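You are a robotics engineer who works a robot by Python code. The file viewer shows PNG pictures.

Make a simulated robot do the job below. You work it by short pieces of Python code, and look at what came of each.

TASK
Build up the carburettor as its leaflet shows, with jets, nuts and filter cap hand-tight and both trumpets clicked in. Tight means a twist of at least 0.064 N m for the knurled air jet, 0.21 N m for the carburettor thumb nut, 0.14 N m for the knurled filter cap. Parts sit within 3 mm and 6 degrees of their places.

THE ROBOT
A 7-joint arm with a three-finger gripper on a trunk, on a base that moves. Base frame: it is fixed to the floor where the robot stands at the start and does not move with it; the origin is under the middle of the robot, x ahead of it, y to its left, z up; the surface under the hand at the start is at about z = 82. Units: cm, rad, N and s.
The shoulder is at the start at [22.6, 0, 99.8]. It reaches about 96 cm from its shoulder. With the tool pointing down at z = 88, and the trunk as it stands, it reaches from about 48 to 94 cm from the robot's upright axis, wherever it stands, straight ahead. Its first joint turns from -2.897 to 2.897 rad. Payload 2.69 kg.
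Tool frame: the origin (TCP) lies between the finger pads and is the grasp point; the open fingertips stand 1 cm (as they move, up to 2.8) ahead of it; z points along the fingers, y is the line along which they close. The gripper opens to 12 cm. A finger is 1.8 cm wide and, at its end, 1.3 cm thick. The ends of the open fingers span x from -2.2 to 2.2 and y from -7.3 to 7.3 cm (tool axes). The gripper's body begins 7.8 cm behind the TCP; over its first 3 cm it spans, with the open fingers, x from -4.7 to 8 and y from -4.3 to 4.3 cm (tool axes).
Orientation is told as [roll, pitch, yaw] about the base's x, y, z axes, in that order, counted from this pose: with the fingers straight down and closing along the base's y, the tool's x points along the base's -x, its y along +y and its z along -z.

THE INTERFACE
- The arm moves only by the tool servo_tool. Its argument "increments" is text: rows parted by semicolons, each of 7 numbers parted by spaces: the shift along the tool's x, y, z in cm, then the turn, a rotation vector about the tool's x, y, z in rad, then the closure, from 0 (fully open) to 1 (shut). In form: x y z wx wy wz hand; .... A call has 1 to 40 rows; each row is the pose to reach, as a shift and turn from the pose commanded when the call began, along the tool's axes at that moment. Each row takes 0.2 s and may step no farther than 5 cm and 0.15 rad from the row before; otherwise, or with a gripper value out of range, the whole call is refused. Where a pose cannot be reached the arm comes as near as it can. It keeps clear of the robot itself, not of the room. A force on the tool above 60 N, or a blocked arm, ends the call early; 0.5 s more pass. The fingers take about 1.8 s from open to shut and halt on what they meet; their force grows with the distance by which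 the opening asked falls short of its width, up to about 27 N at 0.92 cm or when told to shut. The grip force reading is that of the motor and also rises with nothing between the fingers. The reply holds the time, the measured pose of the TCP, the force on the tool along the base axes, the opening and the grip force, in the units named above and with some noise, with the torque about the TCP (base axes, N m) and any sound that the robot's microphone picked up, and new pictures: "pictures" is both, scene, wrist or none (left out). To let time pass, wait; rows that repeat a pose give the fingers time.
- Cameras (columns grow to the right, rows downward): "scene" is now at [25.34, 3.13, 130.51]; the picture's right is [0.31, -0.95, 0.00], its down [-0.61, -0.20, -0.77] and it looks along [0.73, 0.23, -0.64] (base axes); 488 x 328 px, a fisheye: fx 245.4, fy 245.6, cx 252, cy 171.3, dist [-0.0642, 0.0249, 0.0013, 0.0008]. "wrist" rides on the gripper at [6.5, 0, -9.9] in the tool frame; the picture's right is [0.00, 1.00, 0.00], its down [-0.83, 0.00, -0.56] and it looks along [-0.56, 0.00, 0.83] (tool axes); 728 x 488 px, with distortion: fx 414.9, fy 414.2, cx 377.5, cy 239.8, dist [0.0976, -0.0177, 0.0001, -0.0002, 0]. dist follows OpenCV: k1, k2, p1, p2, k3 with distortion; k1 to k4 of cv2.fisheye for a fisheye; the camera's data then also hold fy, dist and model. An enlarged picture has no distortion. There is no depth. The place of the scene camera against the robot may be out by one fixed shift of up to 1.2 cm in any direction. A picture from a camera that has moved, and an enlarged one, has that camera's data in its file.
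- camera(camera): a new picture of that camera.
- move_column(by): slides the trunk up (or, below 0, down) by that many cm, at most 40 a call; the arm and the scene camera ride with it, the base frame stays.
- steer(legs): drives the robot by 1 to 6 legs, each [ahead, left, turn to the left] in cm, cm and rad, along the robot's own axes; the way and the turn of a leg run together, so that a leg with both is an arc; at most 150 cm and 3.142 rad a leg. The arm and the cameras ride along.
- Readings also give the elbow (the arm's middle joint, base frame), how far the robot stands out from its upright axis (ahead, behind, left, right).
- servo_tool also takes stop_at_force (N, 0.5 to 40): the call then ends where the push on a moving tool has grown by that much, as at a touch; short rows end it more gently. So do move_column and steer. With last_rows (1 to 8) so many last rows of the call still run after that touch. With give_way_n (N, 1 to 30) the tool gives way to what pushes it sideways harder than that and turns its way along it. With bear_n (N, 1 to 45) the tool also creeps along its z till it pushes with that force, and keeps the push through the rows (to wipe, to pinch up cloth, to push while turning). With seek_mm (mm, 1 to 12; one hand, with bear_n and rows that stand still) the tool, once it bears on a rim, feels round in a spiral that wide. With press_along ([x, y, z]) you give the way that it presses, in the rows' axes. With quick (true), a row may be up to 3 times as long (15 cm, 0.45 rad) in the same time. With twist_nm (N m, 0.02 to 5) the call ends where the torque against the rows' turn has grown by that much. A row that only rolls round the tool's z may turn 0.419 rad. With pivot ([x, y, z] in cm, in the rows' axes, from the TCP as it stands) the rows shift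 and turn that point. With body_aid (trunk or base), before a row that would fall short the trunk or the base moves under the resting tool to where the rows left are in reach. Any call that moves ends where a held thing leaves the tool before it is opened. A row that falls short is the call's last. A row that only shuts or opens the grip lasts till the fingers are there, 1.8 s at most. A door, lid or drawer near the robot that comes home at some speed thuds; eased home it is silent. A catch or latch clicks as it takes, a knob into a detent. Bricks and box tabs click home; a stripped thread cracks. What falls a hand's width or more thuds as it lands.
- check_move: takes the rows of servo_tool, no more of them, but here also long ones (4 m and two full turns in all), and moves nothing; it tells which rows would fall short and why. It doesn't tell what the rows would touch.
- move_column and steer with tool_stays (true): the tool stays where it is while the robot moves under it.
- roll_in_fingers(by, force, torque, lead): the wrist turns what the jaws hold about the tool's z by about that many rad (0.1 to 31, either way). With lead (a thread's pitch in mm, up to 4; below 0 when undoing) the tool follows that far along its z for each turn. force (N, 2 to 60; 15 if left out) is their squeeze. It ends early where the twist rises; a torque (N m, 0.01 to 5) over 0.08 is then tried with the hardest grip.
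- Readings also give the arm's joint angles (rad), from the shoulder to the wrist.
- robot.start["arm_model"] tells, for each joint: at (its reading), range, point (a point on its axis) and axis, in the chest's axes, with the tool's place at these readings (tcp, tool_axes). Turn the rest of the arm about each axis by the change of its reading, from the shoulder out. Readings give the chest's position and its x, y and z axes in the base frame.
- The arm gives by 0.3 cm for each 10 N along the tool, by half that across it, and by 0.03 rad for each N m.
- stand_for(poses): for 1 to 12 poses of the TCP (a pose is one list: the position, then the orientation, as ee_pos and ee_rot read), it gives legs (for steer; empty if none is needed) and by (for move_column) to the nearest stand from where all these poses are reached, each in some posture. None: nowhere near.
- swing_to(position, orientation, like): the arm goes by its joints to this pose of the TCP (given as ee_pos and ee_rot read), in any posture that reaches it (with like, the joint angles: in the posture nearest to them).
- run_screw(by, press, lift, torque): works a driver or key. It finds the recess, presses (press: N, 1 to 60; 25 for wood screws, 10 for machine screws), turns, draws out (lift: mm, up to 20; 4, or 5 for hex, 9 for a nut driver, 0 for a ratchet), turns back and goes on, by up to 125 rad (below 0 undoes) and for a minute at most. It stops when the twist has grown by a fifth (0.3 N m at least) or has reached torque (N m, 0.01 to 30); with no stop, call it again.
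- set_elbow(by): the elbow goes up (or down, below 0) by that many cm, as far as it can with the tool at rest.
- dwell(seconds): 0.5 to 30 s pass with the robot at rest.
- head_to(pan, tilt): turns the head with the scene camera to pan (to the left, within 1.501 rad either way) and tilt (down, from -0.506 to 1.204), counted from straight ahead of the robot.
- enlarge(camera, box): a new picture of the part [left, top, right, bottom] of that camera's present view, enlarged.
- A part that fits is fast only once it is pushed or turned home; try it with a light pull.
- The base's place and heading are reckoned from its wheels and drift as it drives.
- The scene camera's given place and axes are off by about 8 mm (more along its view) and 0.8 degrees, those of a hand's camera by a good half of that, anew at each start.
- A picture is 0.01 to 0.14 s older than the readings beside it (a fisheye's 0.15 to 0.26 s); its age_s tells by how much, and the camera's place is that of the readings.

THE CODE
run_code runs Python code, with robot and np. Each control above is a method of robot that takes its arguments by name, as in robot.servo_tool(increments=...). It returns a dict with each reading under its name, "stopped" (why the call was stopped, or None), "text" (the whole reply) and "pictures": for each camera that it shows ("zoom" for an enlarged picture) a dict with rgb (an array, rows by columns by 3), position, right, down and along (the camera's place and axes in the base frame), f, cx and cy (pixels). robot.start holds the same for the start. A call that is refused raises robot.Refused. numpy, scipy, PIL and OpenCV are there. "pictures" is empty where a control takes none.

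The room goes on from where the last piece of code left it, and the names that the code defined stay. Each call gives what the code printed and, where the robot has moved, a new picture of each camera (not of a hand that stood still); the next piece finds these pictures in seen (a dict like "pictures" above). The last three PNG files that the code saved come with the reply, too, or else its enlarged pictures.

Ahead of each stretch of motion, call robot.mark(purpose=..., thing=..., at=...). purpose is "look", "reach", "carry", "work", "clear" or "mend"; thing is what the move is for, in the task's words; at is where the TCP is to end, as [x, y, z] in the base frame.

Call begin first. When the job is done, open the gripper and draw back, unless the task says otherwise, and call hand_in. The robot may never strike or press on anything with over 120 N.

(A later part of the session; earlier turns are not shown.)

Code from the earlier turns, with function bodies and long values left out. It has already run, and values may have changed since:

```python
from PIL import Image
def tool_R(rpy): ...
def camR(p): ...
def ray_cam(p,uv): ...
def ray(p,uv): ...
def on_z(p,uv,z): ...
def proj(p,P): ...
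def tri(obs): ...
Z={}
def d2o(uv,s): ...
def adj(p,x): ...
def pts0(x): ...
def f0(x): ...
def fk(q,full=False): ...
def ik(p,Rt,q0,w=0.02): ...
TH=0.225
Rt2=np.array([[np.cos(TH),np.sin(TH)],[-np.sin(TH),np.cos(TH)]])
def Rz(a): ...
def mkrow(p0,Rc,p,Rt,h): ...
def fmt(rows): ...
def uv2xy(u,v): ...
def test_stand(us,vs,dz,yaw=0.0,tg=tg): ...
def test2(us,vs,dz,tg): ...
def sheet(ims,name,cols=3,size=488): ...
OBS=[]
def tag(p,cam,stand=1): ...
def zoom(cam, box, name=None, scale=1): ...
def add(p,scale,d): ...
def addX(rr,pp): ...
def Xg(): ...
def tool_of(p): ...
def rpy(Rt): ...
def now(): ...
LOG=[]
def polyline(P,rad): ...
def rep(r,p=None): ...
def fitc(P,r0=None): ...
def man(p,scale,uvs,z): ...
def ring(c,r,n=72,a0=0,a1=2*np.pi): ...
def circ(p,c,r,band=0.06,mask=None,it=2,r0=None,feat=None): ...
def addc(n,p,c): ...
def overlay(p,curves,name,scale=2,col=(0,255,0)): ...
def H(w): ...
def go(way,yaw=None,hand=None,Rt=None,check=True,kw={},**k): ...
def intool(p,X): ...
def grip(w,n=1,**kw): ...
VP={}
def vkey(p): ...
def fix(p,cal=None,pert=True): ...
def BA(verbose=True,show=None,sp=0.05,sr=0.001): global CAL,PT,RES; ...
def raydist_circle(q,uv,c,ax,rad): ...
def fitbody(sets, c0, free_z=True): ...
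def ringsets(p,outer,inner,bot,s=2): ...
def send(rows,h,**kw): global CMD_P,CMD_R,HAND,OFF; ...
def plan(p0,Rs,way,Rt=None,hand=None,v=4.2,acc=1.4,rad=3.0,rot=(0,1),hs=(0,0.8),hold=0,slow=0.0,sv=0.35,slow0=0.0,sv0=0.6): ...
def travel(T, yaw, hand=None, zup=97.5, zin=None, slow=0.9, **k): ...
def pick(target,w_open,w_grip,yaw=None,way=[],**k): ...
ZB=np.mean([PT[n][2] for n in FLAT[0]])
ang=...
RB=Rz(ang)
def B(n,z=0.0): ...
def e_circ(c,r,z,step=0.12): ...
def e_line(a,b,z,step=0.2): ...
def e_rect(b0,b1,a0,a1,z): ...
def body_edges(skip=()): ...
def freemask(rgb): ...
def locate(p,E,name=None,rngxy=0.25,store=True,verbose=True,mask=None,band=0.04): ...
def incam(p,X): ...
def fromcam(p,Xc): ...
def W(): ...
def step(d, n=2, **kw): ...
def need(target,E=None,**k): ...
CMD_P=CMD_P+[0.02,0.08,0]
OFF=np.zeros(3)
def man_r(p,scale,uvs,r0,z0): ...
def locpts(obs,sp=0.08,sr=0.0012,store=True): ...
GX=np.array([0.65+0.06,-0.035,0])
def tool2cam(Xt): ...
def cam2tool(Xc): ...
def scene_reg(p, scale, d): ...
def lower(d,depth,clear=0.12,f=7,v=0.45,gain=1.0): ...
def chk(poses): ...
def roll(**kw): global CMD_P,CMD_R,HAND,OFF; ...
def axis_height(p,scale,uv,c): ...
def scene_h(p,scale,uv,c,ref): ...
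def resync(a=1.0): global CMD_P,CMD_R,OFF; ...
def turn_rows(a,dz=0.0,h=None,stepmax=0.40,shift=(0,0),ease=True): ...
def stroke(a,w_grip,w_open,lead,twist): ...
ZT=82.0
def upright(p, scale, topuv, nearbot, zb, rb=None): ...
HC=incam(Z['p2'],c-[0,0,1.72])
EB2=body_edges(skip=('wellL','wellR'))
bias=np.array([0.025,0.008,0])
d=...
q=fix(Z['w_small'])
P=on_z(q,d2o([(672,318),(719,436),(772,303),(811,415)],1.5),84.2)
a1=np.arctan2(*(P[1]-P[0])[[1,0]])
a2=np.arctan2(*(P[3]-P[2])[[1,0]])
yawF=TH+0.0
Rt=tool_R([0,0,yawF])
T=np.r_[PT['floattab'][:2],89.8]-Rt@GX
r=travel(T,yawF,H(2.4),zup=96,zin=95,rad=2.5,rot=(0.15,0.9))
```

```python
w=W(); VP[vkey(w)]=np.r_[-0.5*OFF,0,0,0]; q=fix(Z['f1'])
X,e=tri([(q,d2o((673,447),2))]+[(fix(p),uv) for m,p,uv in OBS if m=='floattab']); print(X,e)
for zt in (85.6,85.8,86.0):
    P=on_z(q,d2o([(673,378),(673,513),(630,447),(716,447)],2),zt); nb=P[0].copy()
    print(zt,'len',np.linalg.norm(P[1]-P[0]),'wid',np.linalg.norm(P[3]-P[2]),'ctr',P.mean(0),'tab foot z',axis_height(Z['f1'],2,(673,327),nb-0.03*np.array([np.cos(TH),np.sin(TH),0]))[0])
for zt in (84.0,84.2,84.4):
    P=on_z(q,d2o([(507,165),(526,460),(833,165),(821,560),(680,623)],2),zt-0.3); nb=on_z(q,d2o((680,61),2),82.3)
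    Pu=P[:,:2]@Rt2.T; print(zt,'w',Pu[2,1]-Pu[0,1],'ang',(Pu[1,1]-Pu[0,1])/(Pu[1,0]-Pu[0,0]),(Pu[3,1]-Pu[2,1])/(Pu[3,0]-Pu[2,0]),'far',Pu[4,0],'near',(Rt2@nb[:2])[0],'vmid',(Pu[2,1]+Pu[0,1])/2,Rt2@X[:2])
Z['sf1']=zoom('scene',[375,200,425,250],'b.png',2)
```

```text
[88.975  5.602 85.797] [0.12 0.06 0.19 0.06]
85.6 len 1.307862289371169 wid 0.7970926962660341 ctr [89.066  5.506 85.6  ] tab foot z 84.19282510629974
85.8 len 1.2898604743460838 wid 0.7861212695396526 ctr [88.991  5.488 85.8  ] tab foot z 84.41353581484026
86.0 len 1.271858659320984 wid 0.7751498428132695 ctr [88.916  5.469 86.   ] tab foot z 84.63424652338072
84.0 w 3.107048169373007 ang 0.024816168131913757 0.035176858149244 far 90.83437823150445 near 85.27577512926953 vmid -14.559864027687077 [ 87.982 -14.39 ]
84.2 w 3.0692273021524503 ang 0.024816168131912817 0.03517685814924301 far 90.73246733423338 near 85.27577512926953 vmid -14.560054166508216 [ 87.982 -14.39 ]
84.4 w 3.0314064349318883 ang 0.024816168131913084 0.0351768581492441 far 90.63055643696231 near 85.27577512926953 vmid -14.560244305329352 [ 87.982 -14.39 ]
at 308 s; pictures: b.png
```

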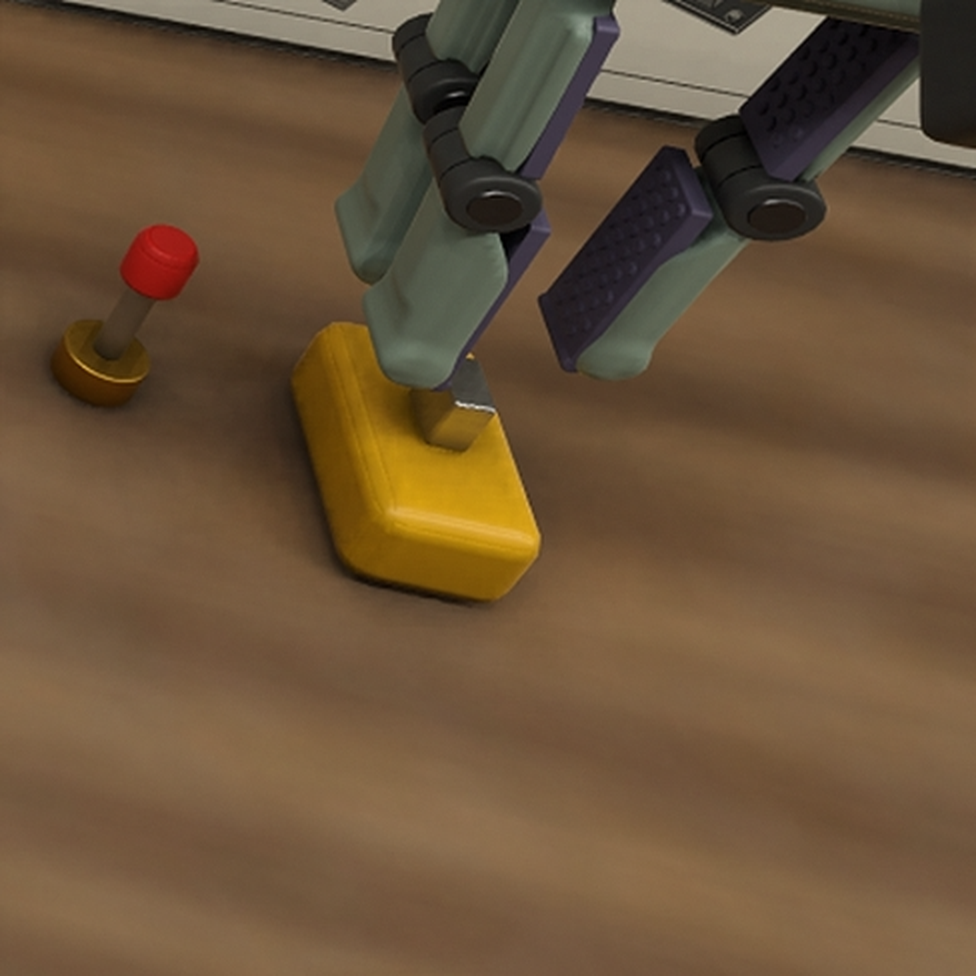

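```python
tab=on_z(q,d2o((673,446),2),85.65); yawF=TH+0.028
T=tab-tool_R([0,0,yawF])@(GX+[0,0,1.55])-0.5*OFF*[1,1,0]
robot.mark(purpose='reach', thing='float', at=T.tolist())
r=pick(T,1.9,0.3,yaw=yawF,v=1.0)
Z['f2']=zoom('wrist',[260,30,520,280],'a.png',2)
```

```text
TCP [89.608  5.787 87.106] rpy [-0.001, 0.0002, 0.2574] t 310.0 w 0.80 ff 13.8 F [-0.3, -0.4, 0.8] T [0.01, -0.02, 0.02] q7 -2.798 chest [28.55, 15.73, 100.07] ['mean force: [-0.01, 0.05, 0.46]', "joints allow a turn about the tool's z of: [4.363, -0.175]"]
   meas-cmd [-0.015  0.162 -0.094] [-0.001, -0.0001, 0.0044] q [1.306, 1.717, -1.436, 1.66, -1.412, 1.691, -2.798]
at 310 s; pictures: scene, wrist, a.png
```

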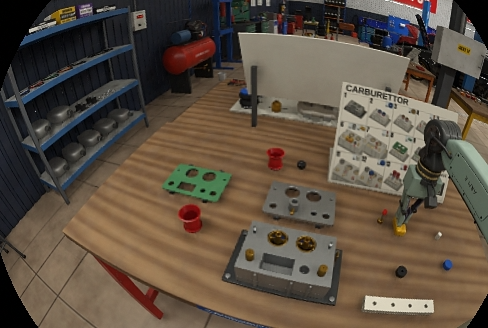

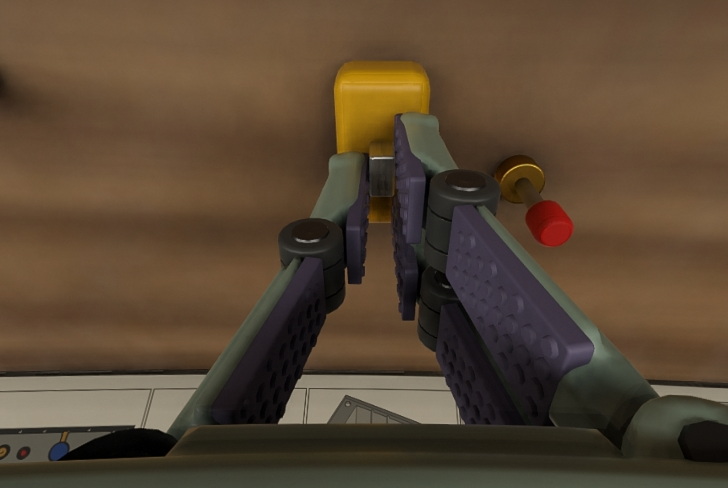

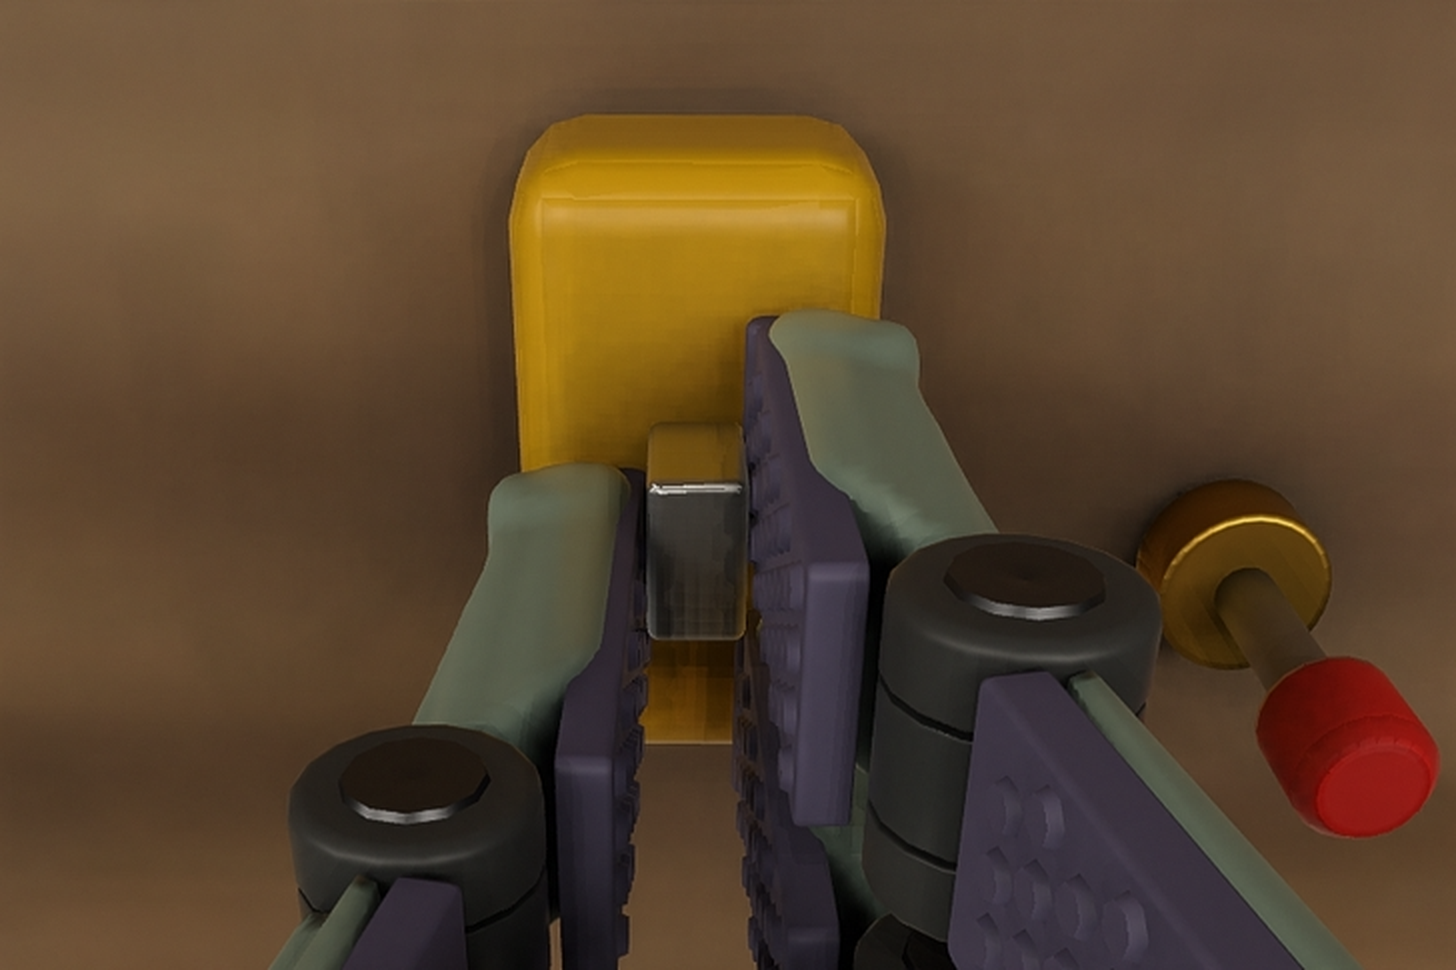

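```python
w=W(); VP[vkey(w)]=np.r_[-0.5*OFF,0,0,0]; q=fix(Z['f2'])
tab=on_z(q,d2o((697,564),2),85.65); P=on_z(q,d2o([(697,115),(697,743)],2),82.3); far=on_z(q,d2o((697,743),2),83.95); print(tab,(P[0]+far)/2,np.linalg.norm((far-P[0])[:2]))
ctr=np.r_[(tab[:2]+(P[0][:2]+far[:2])/2)/2,82.0]; HC=incam(Z['f2'],ctr); print(cam2tool(HC))
PL=tri([(q,d2o((1374,792),2))]+[(fix(p),uv) for m,p,uv in OBS if m=='plunger']); print('plunger',PL)
for zz in (82.7,82.9): print('disc',man(Z['f2'],2,[(1162,590),(1331,580),(1245,517),(1225,668)],zz))
print('head',man(Z['f2'],2,[(1315,795),(1432,785),(1372,748),(1370,836)],PL[0][2]))
yaw=ang-np.pi/2-0.003; T=B('float',0.7)-tool_R([0,0,yaw])@cam2tool(HC)+[0.08,-0.05,0]
robot.mark(purpose='carry', thing='float', at=T.tolist())
r=travel(T,yaw,zup=98.5,zin=99.5,slow0=0.3,rad=2.2,rot=(0.12,0.85))
EB2=body_edges(skip=('wellL','wellR','pump')); d=need(B('float'),E=EB2)
Z['f3']=zoom('wrist',[260,30,520,280],'a.png',2)
```

```text
[88.96   5.477 85.65 ] [88.937  5.506 83.125] 5.392449146545845
[ 0.699 -0.032  5.153]
plunger (array([89.127, 11.289, 86.421]), array([0.06, 0.09, 0.11, 0.03]))
disc (array([89.138, 11.271, 82.7  ]), np.float64(0.8418416580120435), np.float64(0.00017591403259709093))
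disc (array([89.064, 11.171, 82.9  ]), np.float64(0.8305174811872502), np.float64(0.00017354647121092803))
head (array([89.113, 11.21 , 86.421]), np.float64(0.45078554216575056), np.float64(0.015690299504478394))
TCP [62.461 28.803 94.714] rpy [-0.002, 0.0019, -1.339] t 315.3 w 0.80 ff 13.4 F [0.3, 0.2, 0.0] T [0.0, -0.02, -0.01] q7 -0.213 chest [28.51, 15.73, 99.76] ["joints allow a turn about the tool's z of: [0.524, -2.967]"]
   meas-cmd [-0.082 -0.076 -0.056] [0.0014, 0.0024, 0.0005] q [1.168, 1.92, -1.031, 2.41, -0.939, 1.635, -0.213]
locate [ 0.033 -0.138  0.053] [0.0005, 0.0, 0.002] n {'boreR': 78, 'boreL': 173, 'ch': 85, 'out': 111} med px 0.25
need [-0.028  0.245 -0.696]
at 315 s; pictures: scene, wrist, a.png
```

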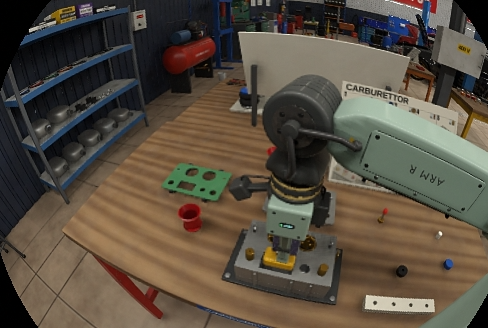

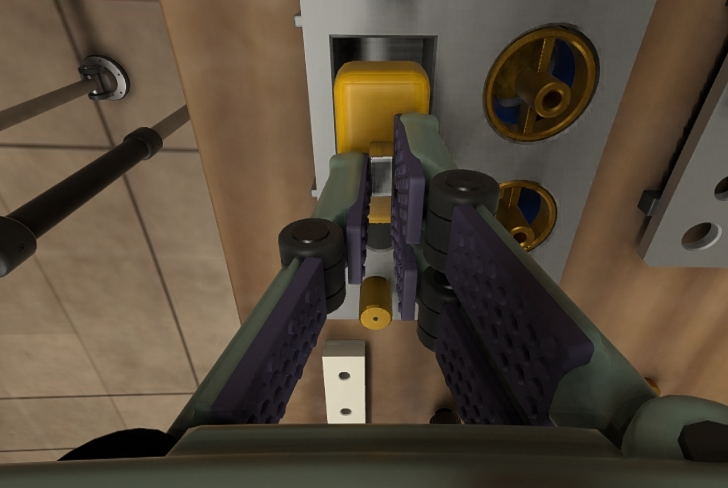

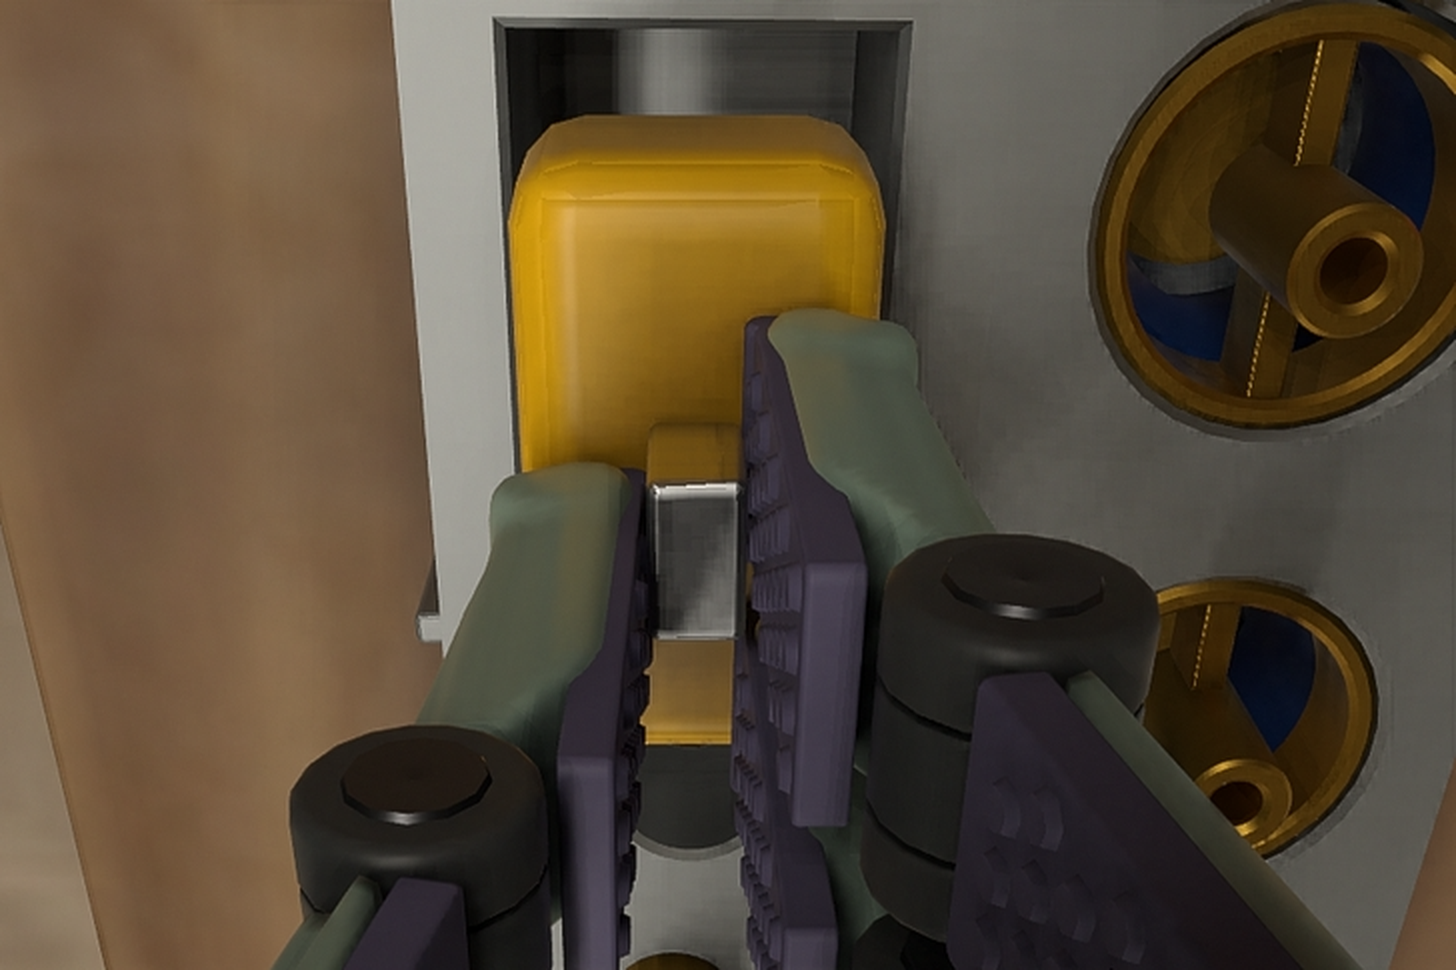

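```python
robot.mark(purpose='carry', thing='float', at=(now()[0]+d-[0,0,2.2]).tolist())
r=lower(d,2.2,f=4,v=0.5)
d=need(B('float'),E=EB2)
if not r['stopped']:
    robot.mark(purpose='clear', thing='float', at=now()[0].tolist())
    r=grip(2.2,2)
Z['f4']=zoom('wrist',[260,30,520,280],'a.png',2)
Z['sf4']=zoom('scene',[250,240,305,295],'b.png',2)
```

```text
TCP [62.454 29.017 91.867] rpy [-0.0033, 0.0014, -1.3382] t 317.2 w 0.80 ff 13.4 F [0.9, -1.3, -0.5] T [0.03, 0.0, -0.02] q7 -0.192 chest [28.5, 15.74, 99.76] ["joints allow a turn about the tool's z of: [0.698, -2.967]"]
   meas-cmd [-0.061 -0.107 -0.007] [0.0006, 0.0035, 0.0012] q [1.155, 1.901, -1.11, 2.456, -1.009, 1.585, -0.192]
locate [ 0.053 -0.027  0.034] [0.001, 0.0009, 0.0011] n {'boreR': 71, 'boreL': 168, 'ch': 81, 'out': 119} med px 0.24
need [-0.016 -0.082  2.174]
TCP [62.464 28.998 91.847] rpy [-0.0033, 0.0015, -1.3382] t 318.2 w 2.12 ff 0.0 F [-0.4, -0.7, -0.2] T [0.0, 0.02, 0.02] q7 -0.192 chest [28.5, 15.73, 99.76] ['mean force: [0.28, 0.13, -0.04]', "joints allow a turn about the tool's z of: [0.698, -2.967]"]
   meas-cmd [-0.051 -0.126 -0.028] [0.0007, 0.0036, 0.0013] q [1.155, 1.901, -1.11, 2.456, -1.009, 1.585, -0.192]
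at 318 s; pictures: scene, wrist, a.png, b.png
```

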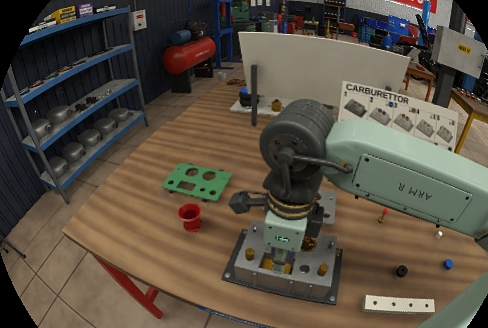

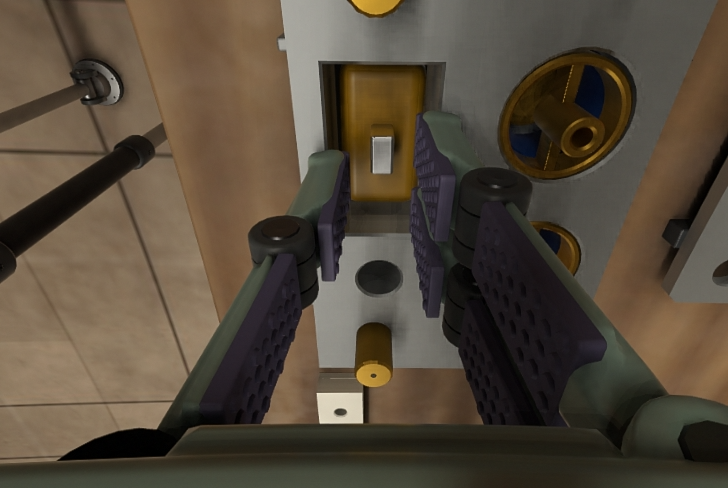

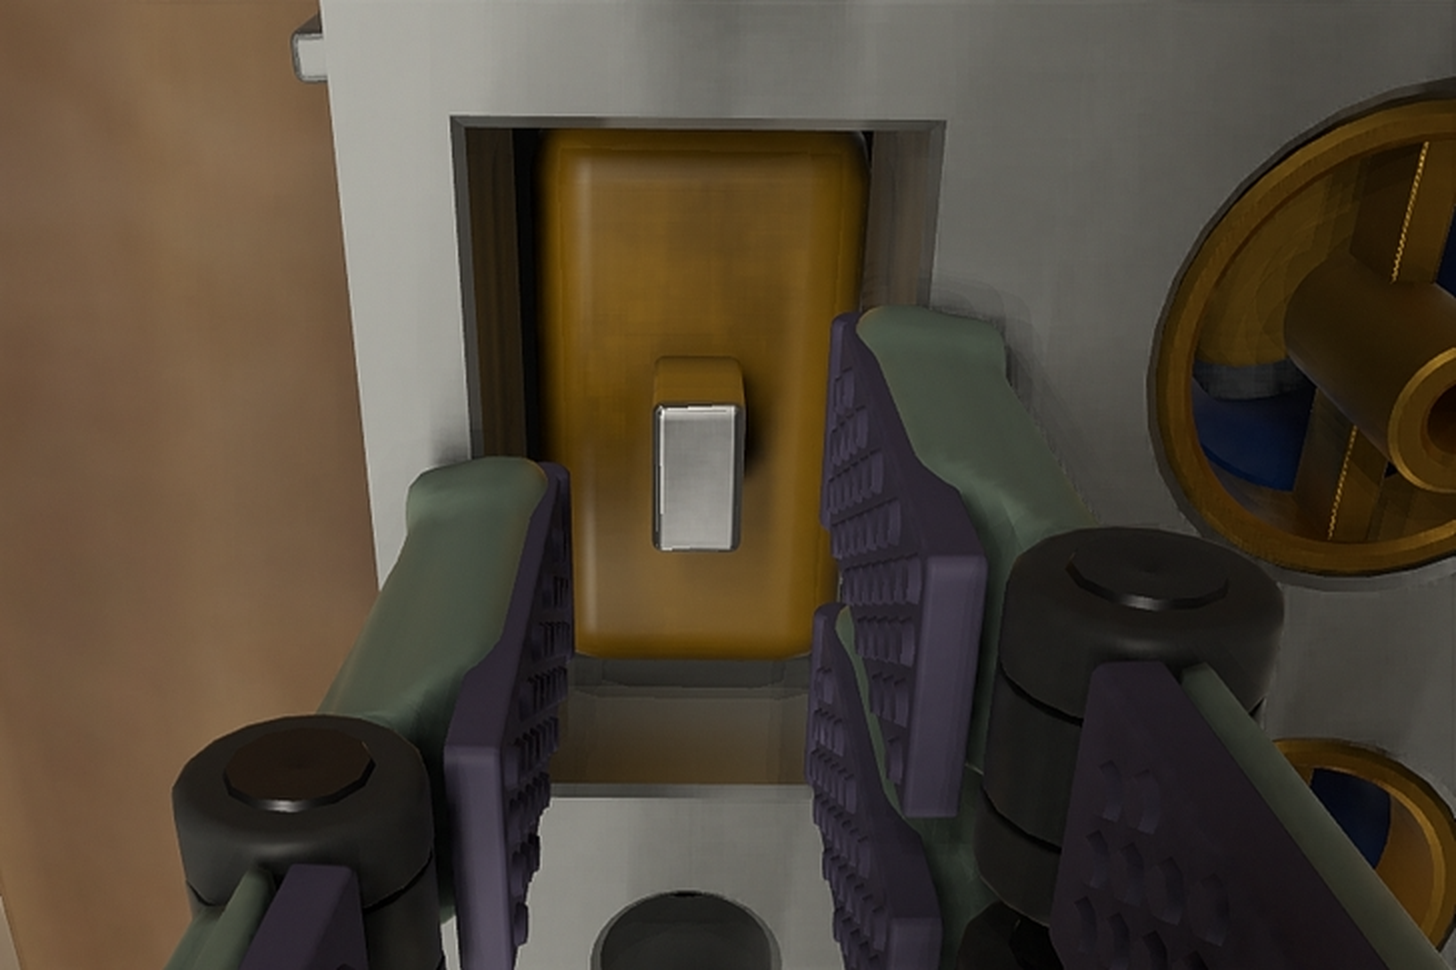

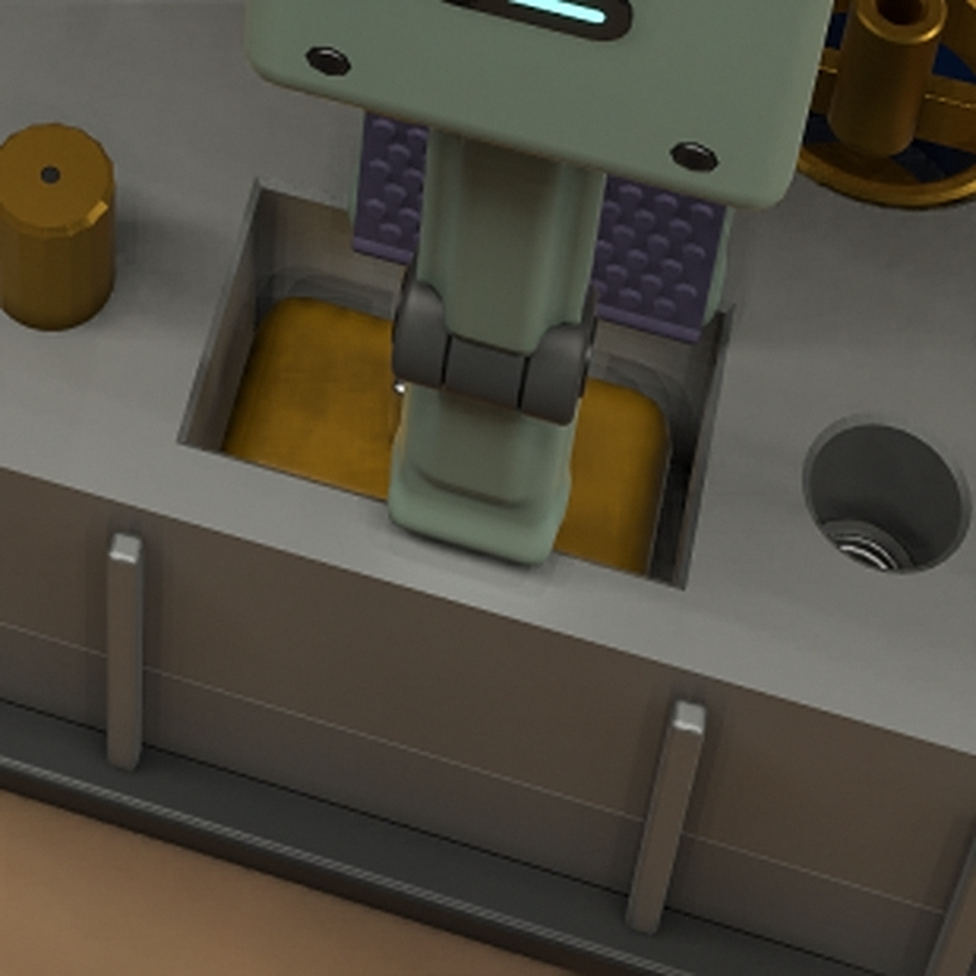

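```python
locate(W(),EB2,verbose=False)
for zt in (88.5,88.7,88.9):
    P=on_z(fix(Z['f4']),d2o([(699,402),(698,551),(654,477),(743,477)],2),zt); print(zt,np.linalg.norm(P[1]-P[0]),np.linalg.norm(P[3]-P[2]),RB.T@(P.mean(0)-B('float')))
yaw=TH-1.05; T=np.r_[89.12,11.25,90.6]-tool_R([0,0,yaw])@np.array([0.06,0.05,0])+[0.05,0,0]
robot.mark(purpose='reach', thing='pump plunger', at=T.tolist())
r=travel(T,yaw,H(2.6),zup=96,zin=95.5,rad=2.2,rot=(0.15,0.9))
Z['l1']=zoom('wrist',[290,70,480,230],'a.png',2)
```

```text
88.5 1.3966832438395926 0.7900899739309815 [ 0.067  0.023 -0.417]
88.7 1.3764219646255353 0.7786283675598459 [ 0.064  0.104 -0.217]
88.9 1.3561606854114783 0.7671667611887251 [ 0.06   0.184 -0.017]
TCP [89.099 11.157 90.514] rpy [0.0002, 0.0005, -0.8228] t 321.6 w 2.53 ff 0.1 F [0.6, 0.2, 0.2] T [0.01, -0.03, 0.02] q7 -1.597 chest [28.51, 15.74, 99.8] ["joints allow a turn about the tool's z of: [3.316, -1.396]"]
   meas-cmd [-0.075 -0.015 -0.086] [0.0005, 0.0001, 0.0022] q [1.23, 1.787, -1.401, 1.688, -1.332, 1.707, -1.597]
at 322 s; pictures: scene, wrist, a.png
```

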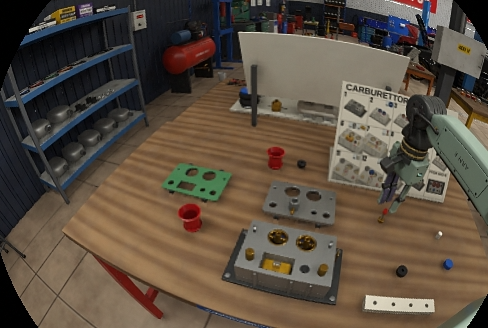

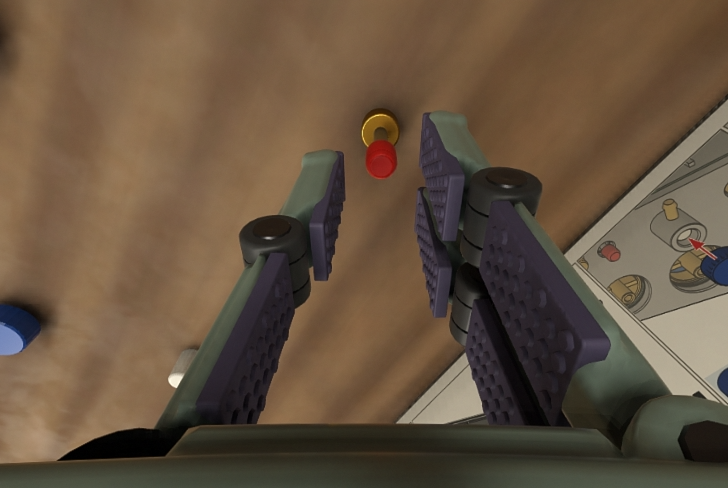

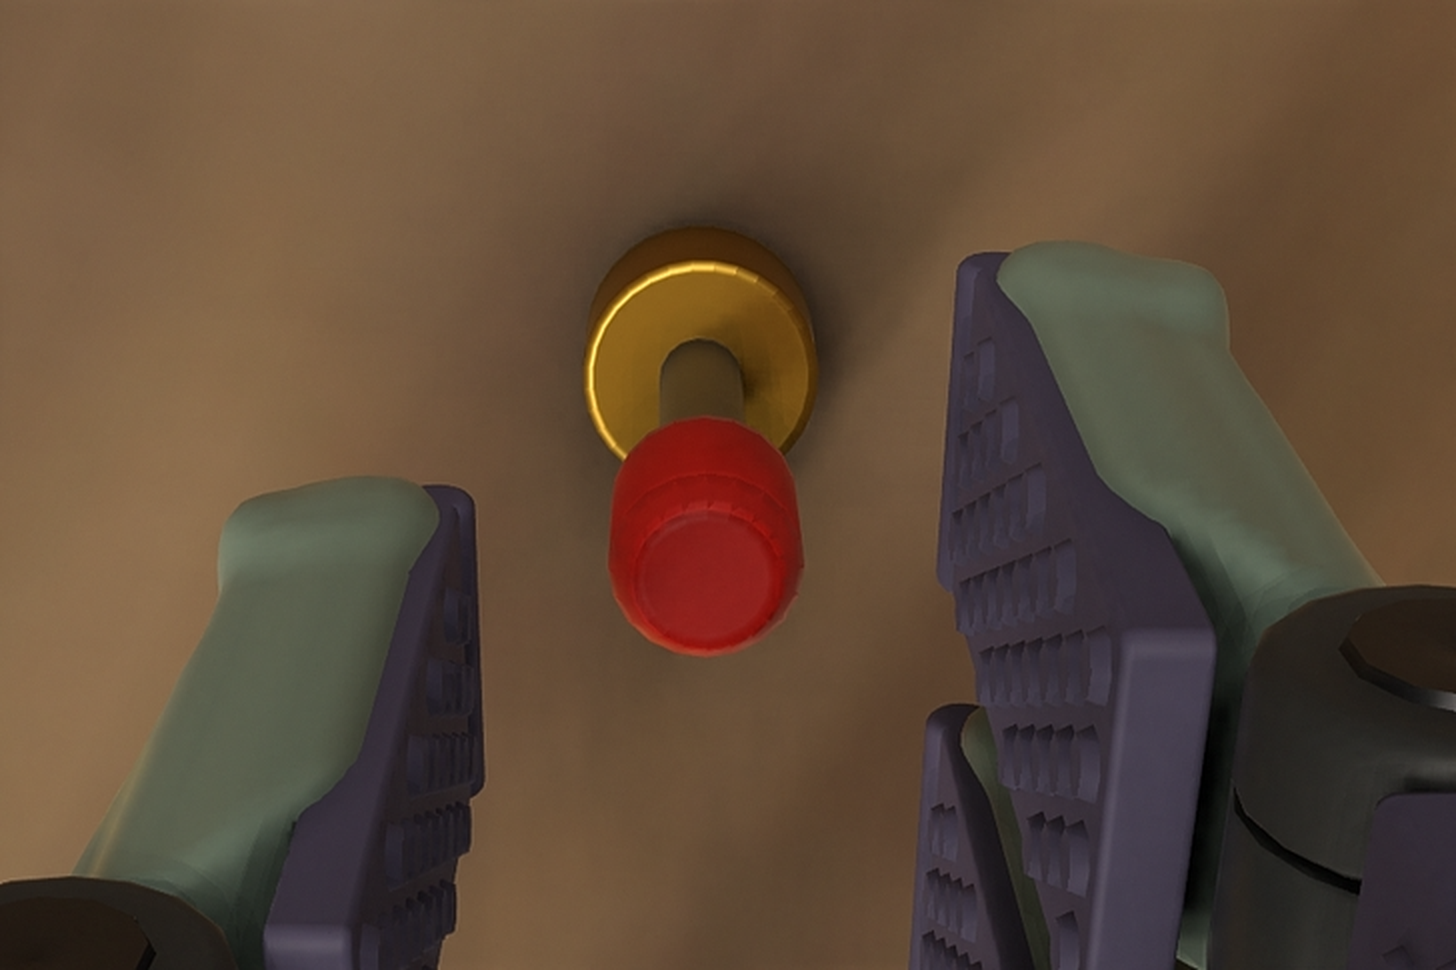

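```python
w=W(); VP[vkey(w)]=np.r_[0,0,-0.5*OFF[2],0,0,0]
c,rr=upright(Z['l1'],2,[(584,372),(818,372),(701,261),(622,458),(790,448)],(699,226),ZT+0.08); print(c,rr)
zt,e=axis_height(Z['l1'],2,(707,580),c); print(zt,e,man(Z['l1'],2,[(609,560),(804,560),(707,475)],zt-0.25))
top=on_z(fix(Z['l1']),d2o((707,580),2),(zt+86.42)/2); top[:2]=(top[:2]+c[:2])/2
d=top-fromcam(w,tool2cam([0.065,0.07,1.55])); print(d)
robot.mark(purpose='reach', thing='pump plunger', at=(now()[0]+d).tolist())
r=pick(CMD_P+d,2.2,0.5,v=1.0)
Z['l2']=zoom('wrist',[290,70,480,230],'a.png',2)
```

```text
[89.123 11.12  82.92 ] 0.8459985942917322
86.54805278866209 [-0.006 -0.006] (array([89.138, 11.092, 86.298]), np.float64(0.6014808498325741), np.float64(1.7430501486614958e-14))
[ 0.024 -0.146 -2.523]
TCP [89.249 10.966 88.055] rpy [-0.0007, 0.0018, -0.8237] t 323.8 w 1.01 ff 16.6 F [0.7, 1.8, 0.8] T [0.0, -0.01, 0.0] q7 -1.597 chest [28.51, 15.73, 99.81] ['mean force: [-0.31, 0.3, 0.05]', "joints allow a turn about the tool's z of: [4.014, -1.396]"]
   meas-cmd [ 0.051 -0.06  -0.022] [0.0008, 0.0017, 0.0013] q [1.236, 1.758, -1.433, 1.705, -1.365, 1.677, -1.597]
at 324 s; pictures: scene, wrist, a.png
```

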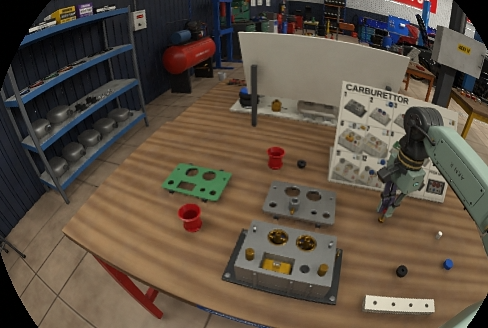

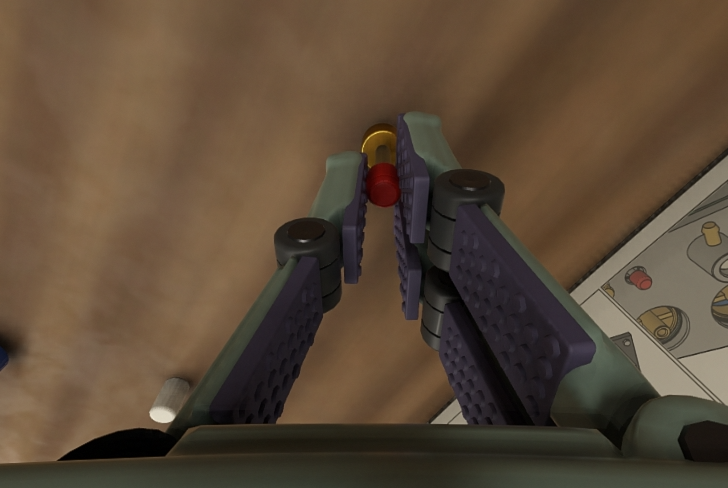

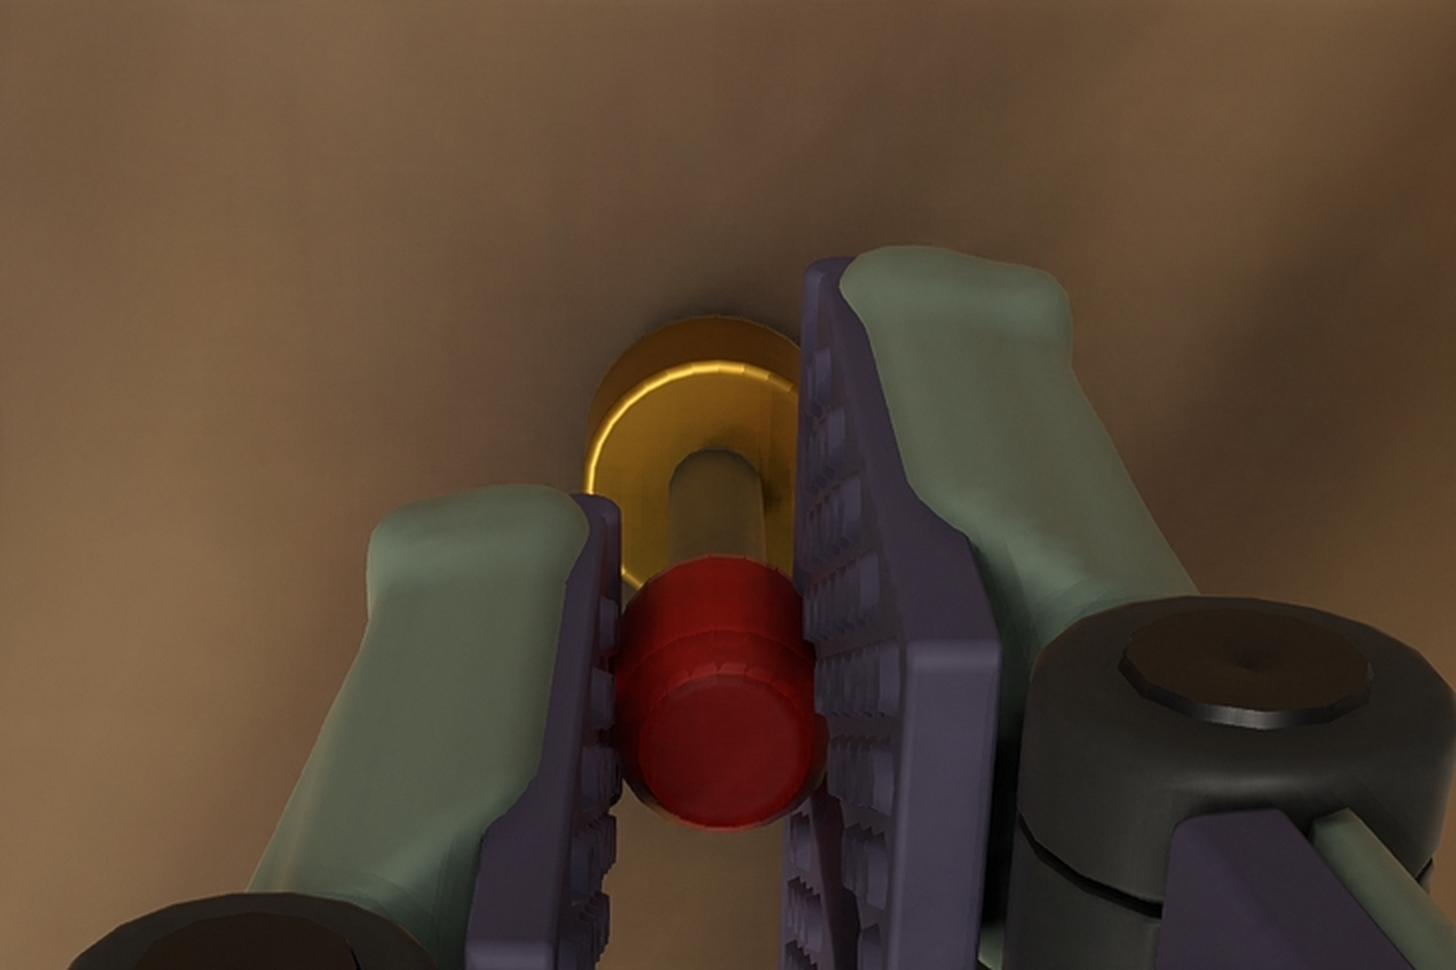

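```python
w=W(); VP[vkey(w)]=np.r_[0,0,-0.5*OFF[2],0,0,0]; q=fix(Z['l2'])
P=on_z(q,d2o([(715,361),(583,492),(622,398),(795,386),(640,590)],2),82.92); c,_,e=fitc(P,0.846); top=on_z(q,d2o((724,748),2),86.5); print(c,e,top)
HC=incam(Z['l2'],np.r_[c,82.0]); print(cam2tool(HC))
T=B('pump',0.55)-tool_R([0,0,yaw])@cam2tool(HC)+[0.05,0.08,0]
robot.mark(purpose='carry', thing='pump plunger', at=T.tolist())
r=travel(T,yaw,zup=99,zin=99.5,slow0=0.3,rad=2.2)
EB2=body_edges(skip=('wellL','wellR')); d=need(B('pump')+bias,E=EB2)
Z['l3']=zoom('wrist',[290,70,480,230],'a.png',2)
```

```text
[89.221 11.061] 0.0009672438496080016 [89.224 11.045 86.5  ]
[0.078 0.049 6.066]
TCP [63.361 24.378 95.479] rpy [0.0015, 0.0012, -0.8232] t 327.1 w 1.01 ff 16.1 F [0.1, -0.1, -0.1] T [-0.03, 0.01, -0.01] q7 -0.888 chest [28.55, 15.63, 99.97] ["joints allow a turn about the tool's z of: [0.349, -2.269]"]
   meas-cmd [-0.163 -0.161 -0.054] [0.0019, -0.0003, 0.0018] q [1.34, 1.915, -1.004, 2.414, -0.922, 1.655, -0.888]
locate [ 0.12  -0.001  0.118] [0.0002, -0.0021, 0.0021] n {'boreR': 132, 'boreL': 149, 'pump': 25, 'ch': 92, 'out': 108} med px 0.22
need [-0.027  0.065 -0.623]
at 327 s; pictures: scene, wrist, a.png
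```

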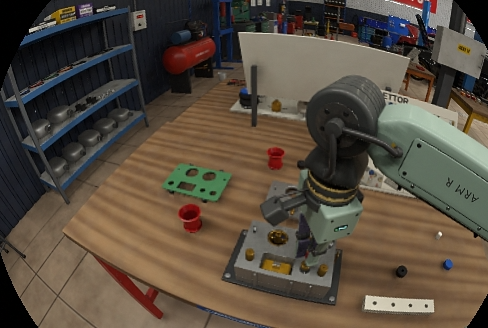

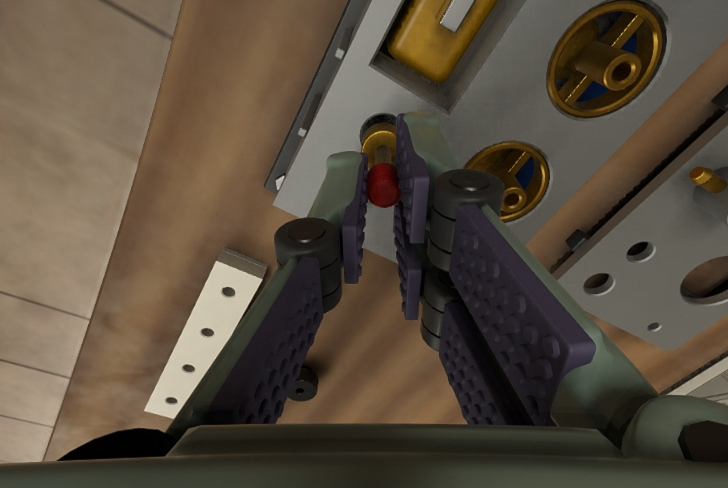

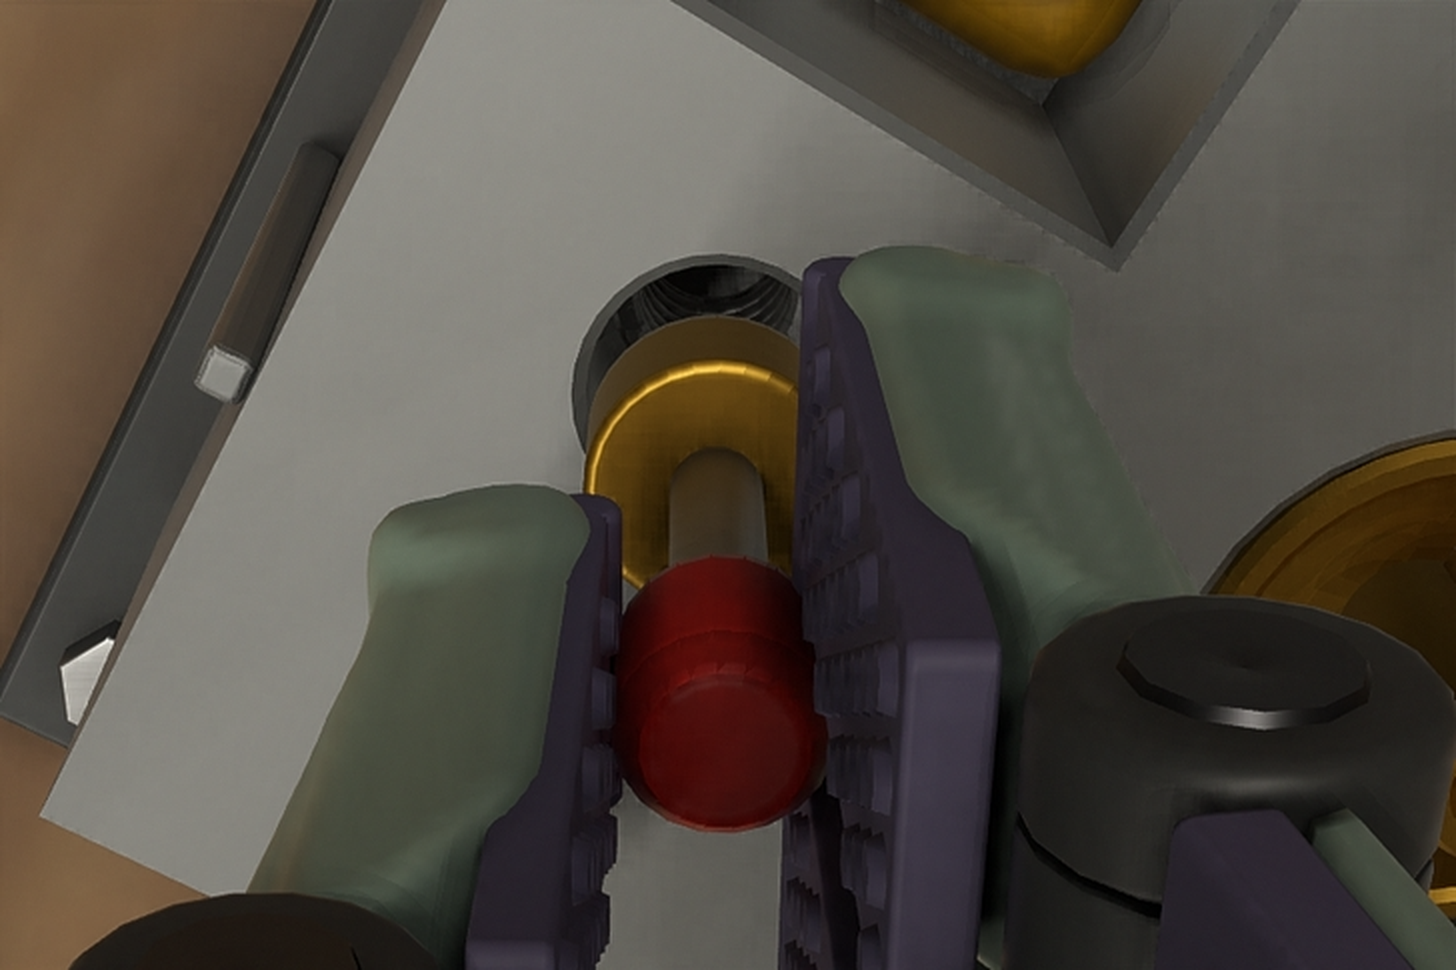

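```python
import inspect
robot.mark(purpose='carry',thing='plunger',at=[63.35,24.45,92.55])
r=lower(d,2.3,f=4)
z=zoom('wrist',[260,30,520,280],'a.png',1)
```

```text
TCP [63.53  24.559 92.763] rpy [0.0017, 0.0006, -0.8226] t 329.4 w 1.01 ff 15.9 F [0.6, 0.0, 0.5] T [0.0, -0.04, 0.0] STOPPED: stopped in row 8: the force on the tool changed by as much as was asked; the commanded pose now lies on the row's line, as far along as the tool got q7 -0.869 chest [28.54, 15.63, 99.97] ["joints allow a turn about the tool's z of: [0.349, -2.269]", "stopped in row 8: the force on the tool changed by as much as was asked; the commanded pose now lies on the row's line, as far along as the tool got"]
   meas-cmd [ 0.033 -0.046 -0.058] [0.0016, -0.0008, 0.0024] q [1.335, 1.89, -1.073, 2.461, -0.988, 1.611, -0.869]
at 329 s; pictures: scene, wrist, a.png
```

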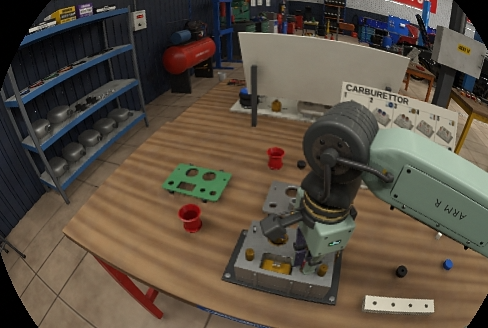

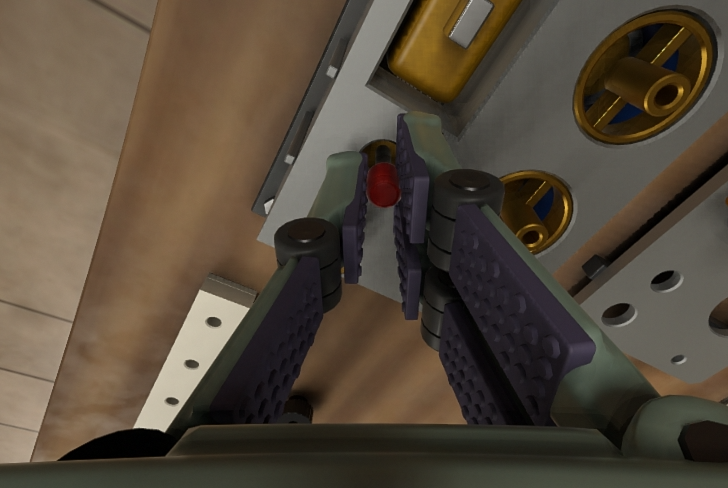

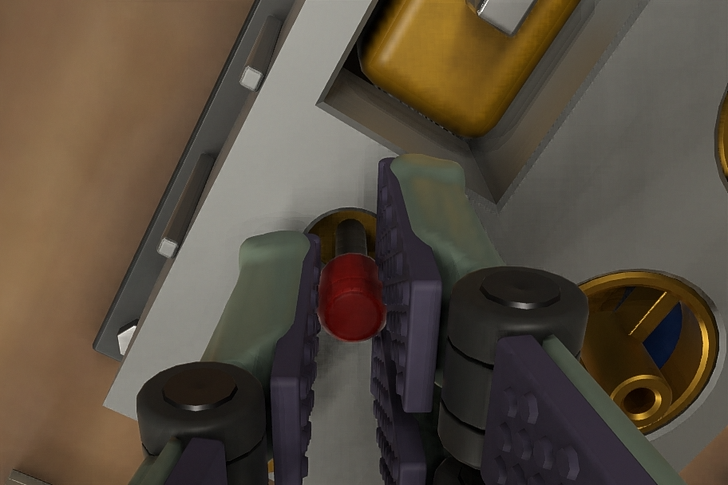

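```python
z=zoom('wrist',[330,115,440,225],'a.png',1)
Image.fromarray(LOG[-2][1]['rgb']).crop((300,90,470,240)).resize((850,750),Image.LANCZOS).save('b.png')
print(fromcam(W(),HC), B('pump'))
zs=zoom('scene',[270,230,340,290],'c.png',1)
```

```text
[63.517 24.659 86.697] [63.457 24.549 88.917]
at 329 s; pictures: a.png, b.png, c.png
```

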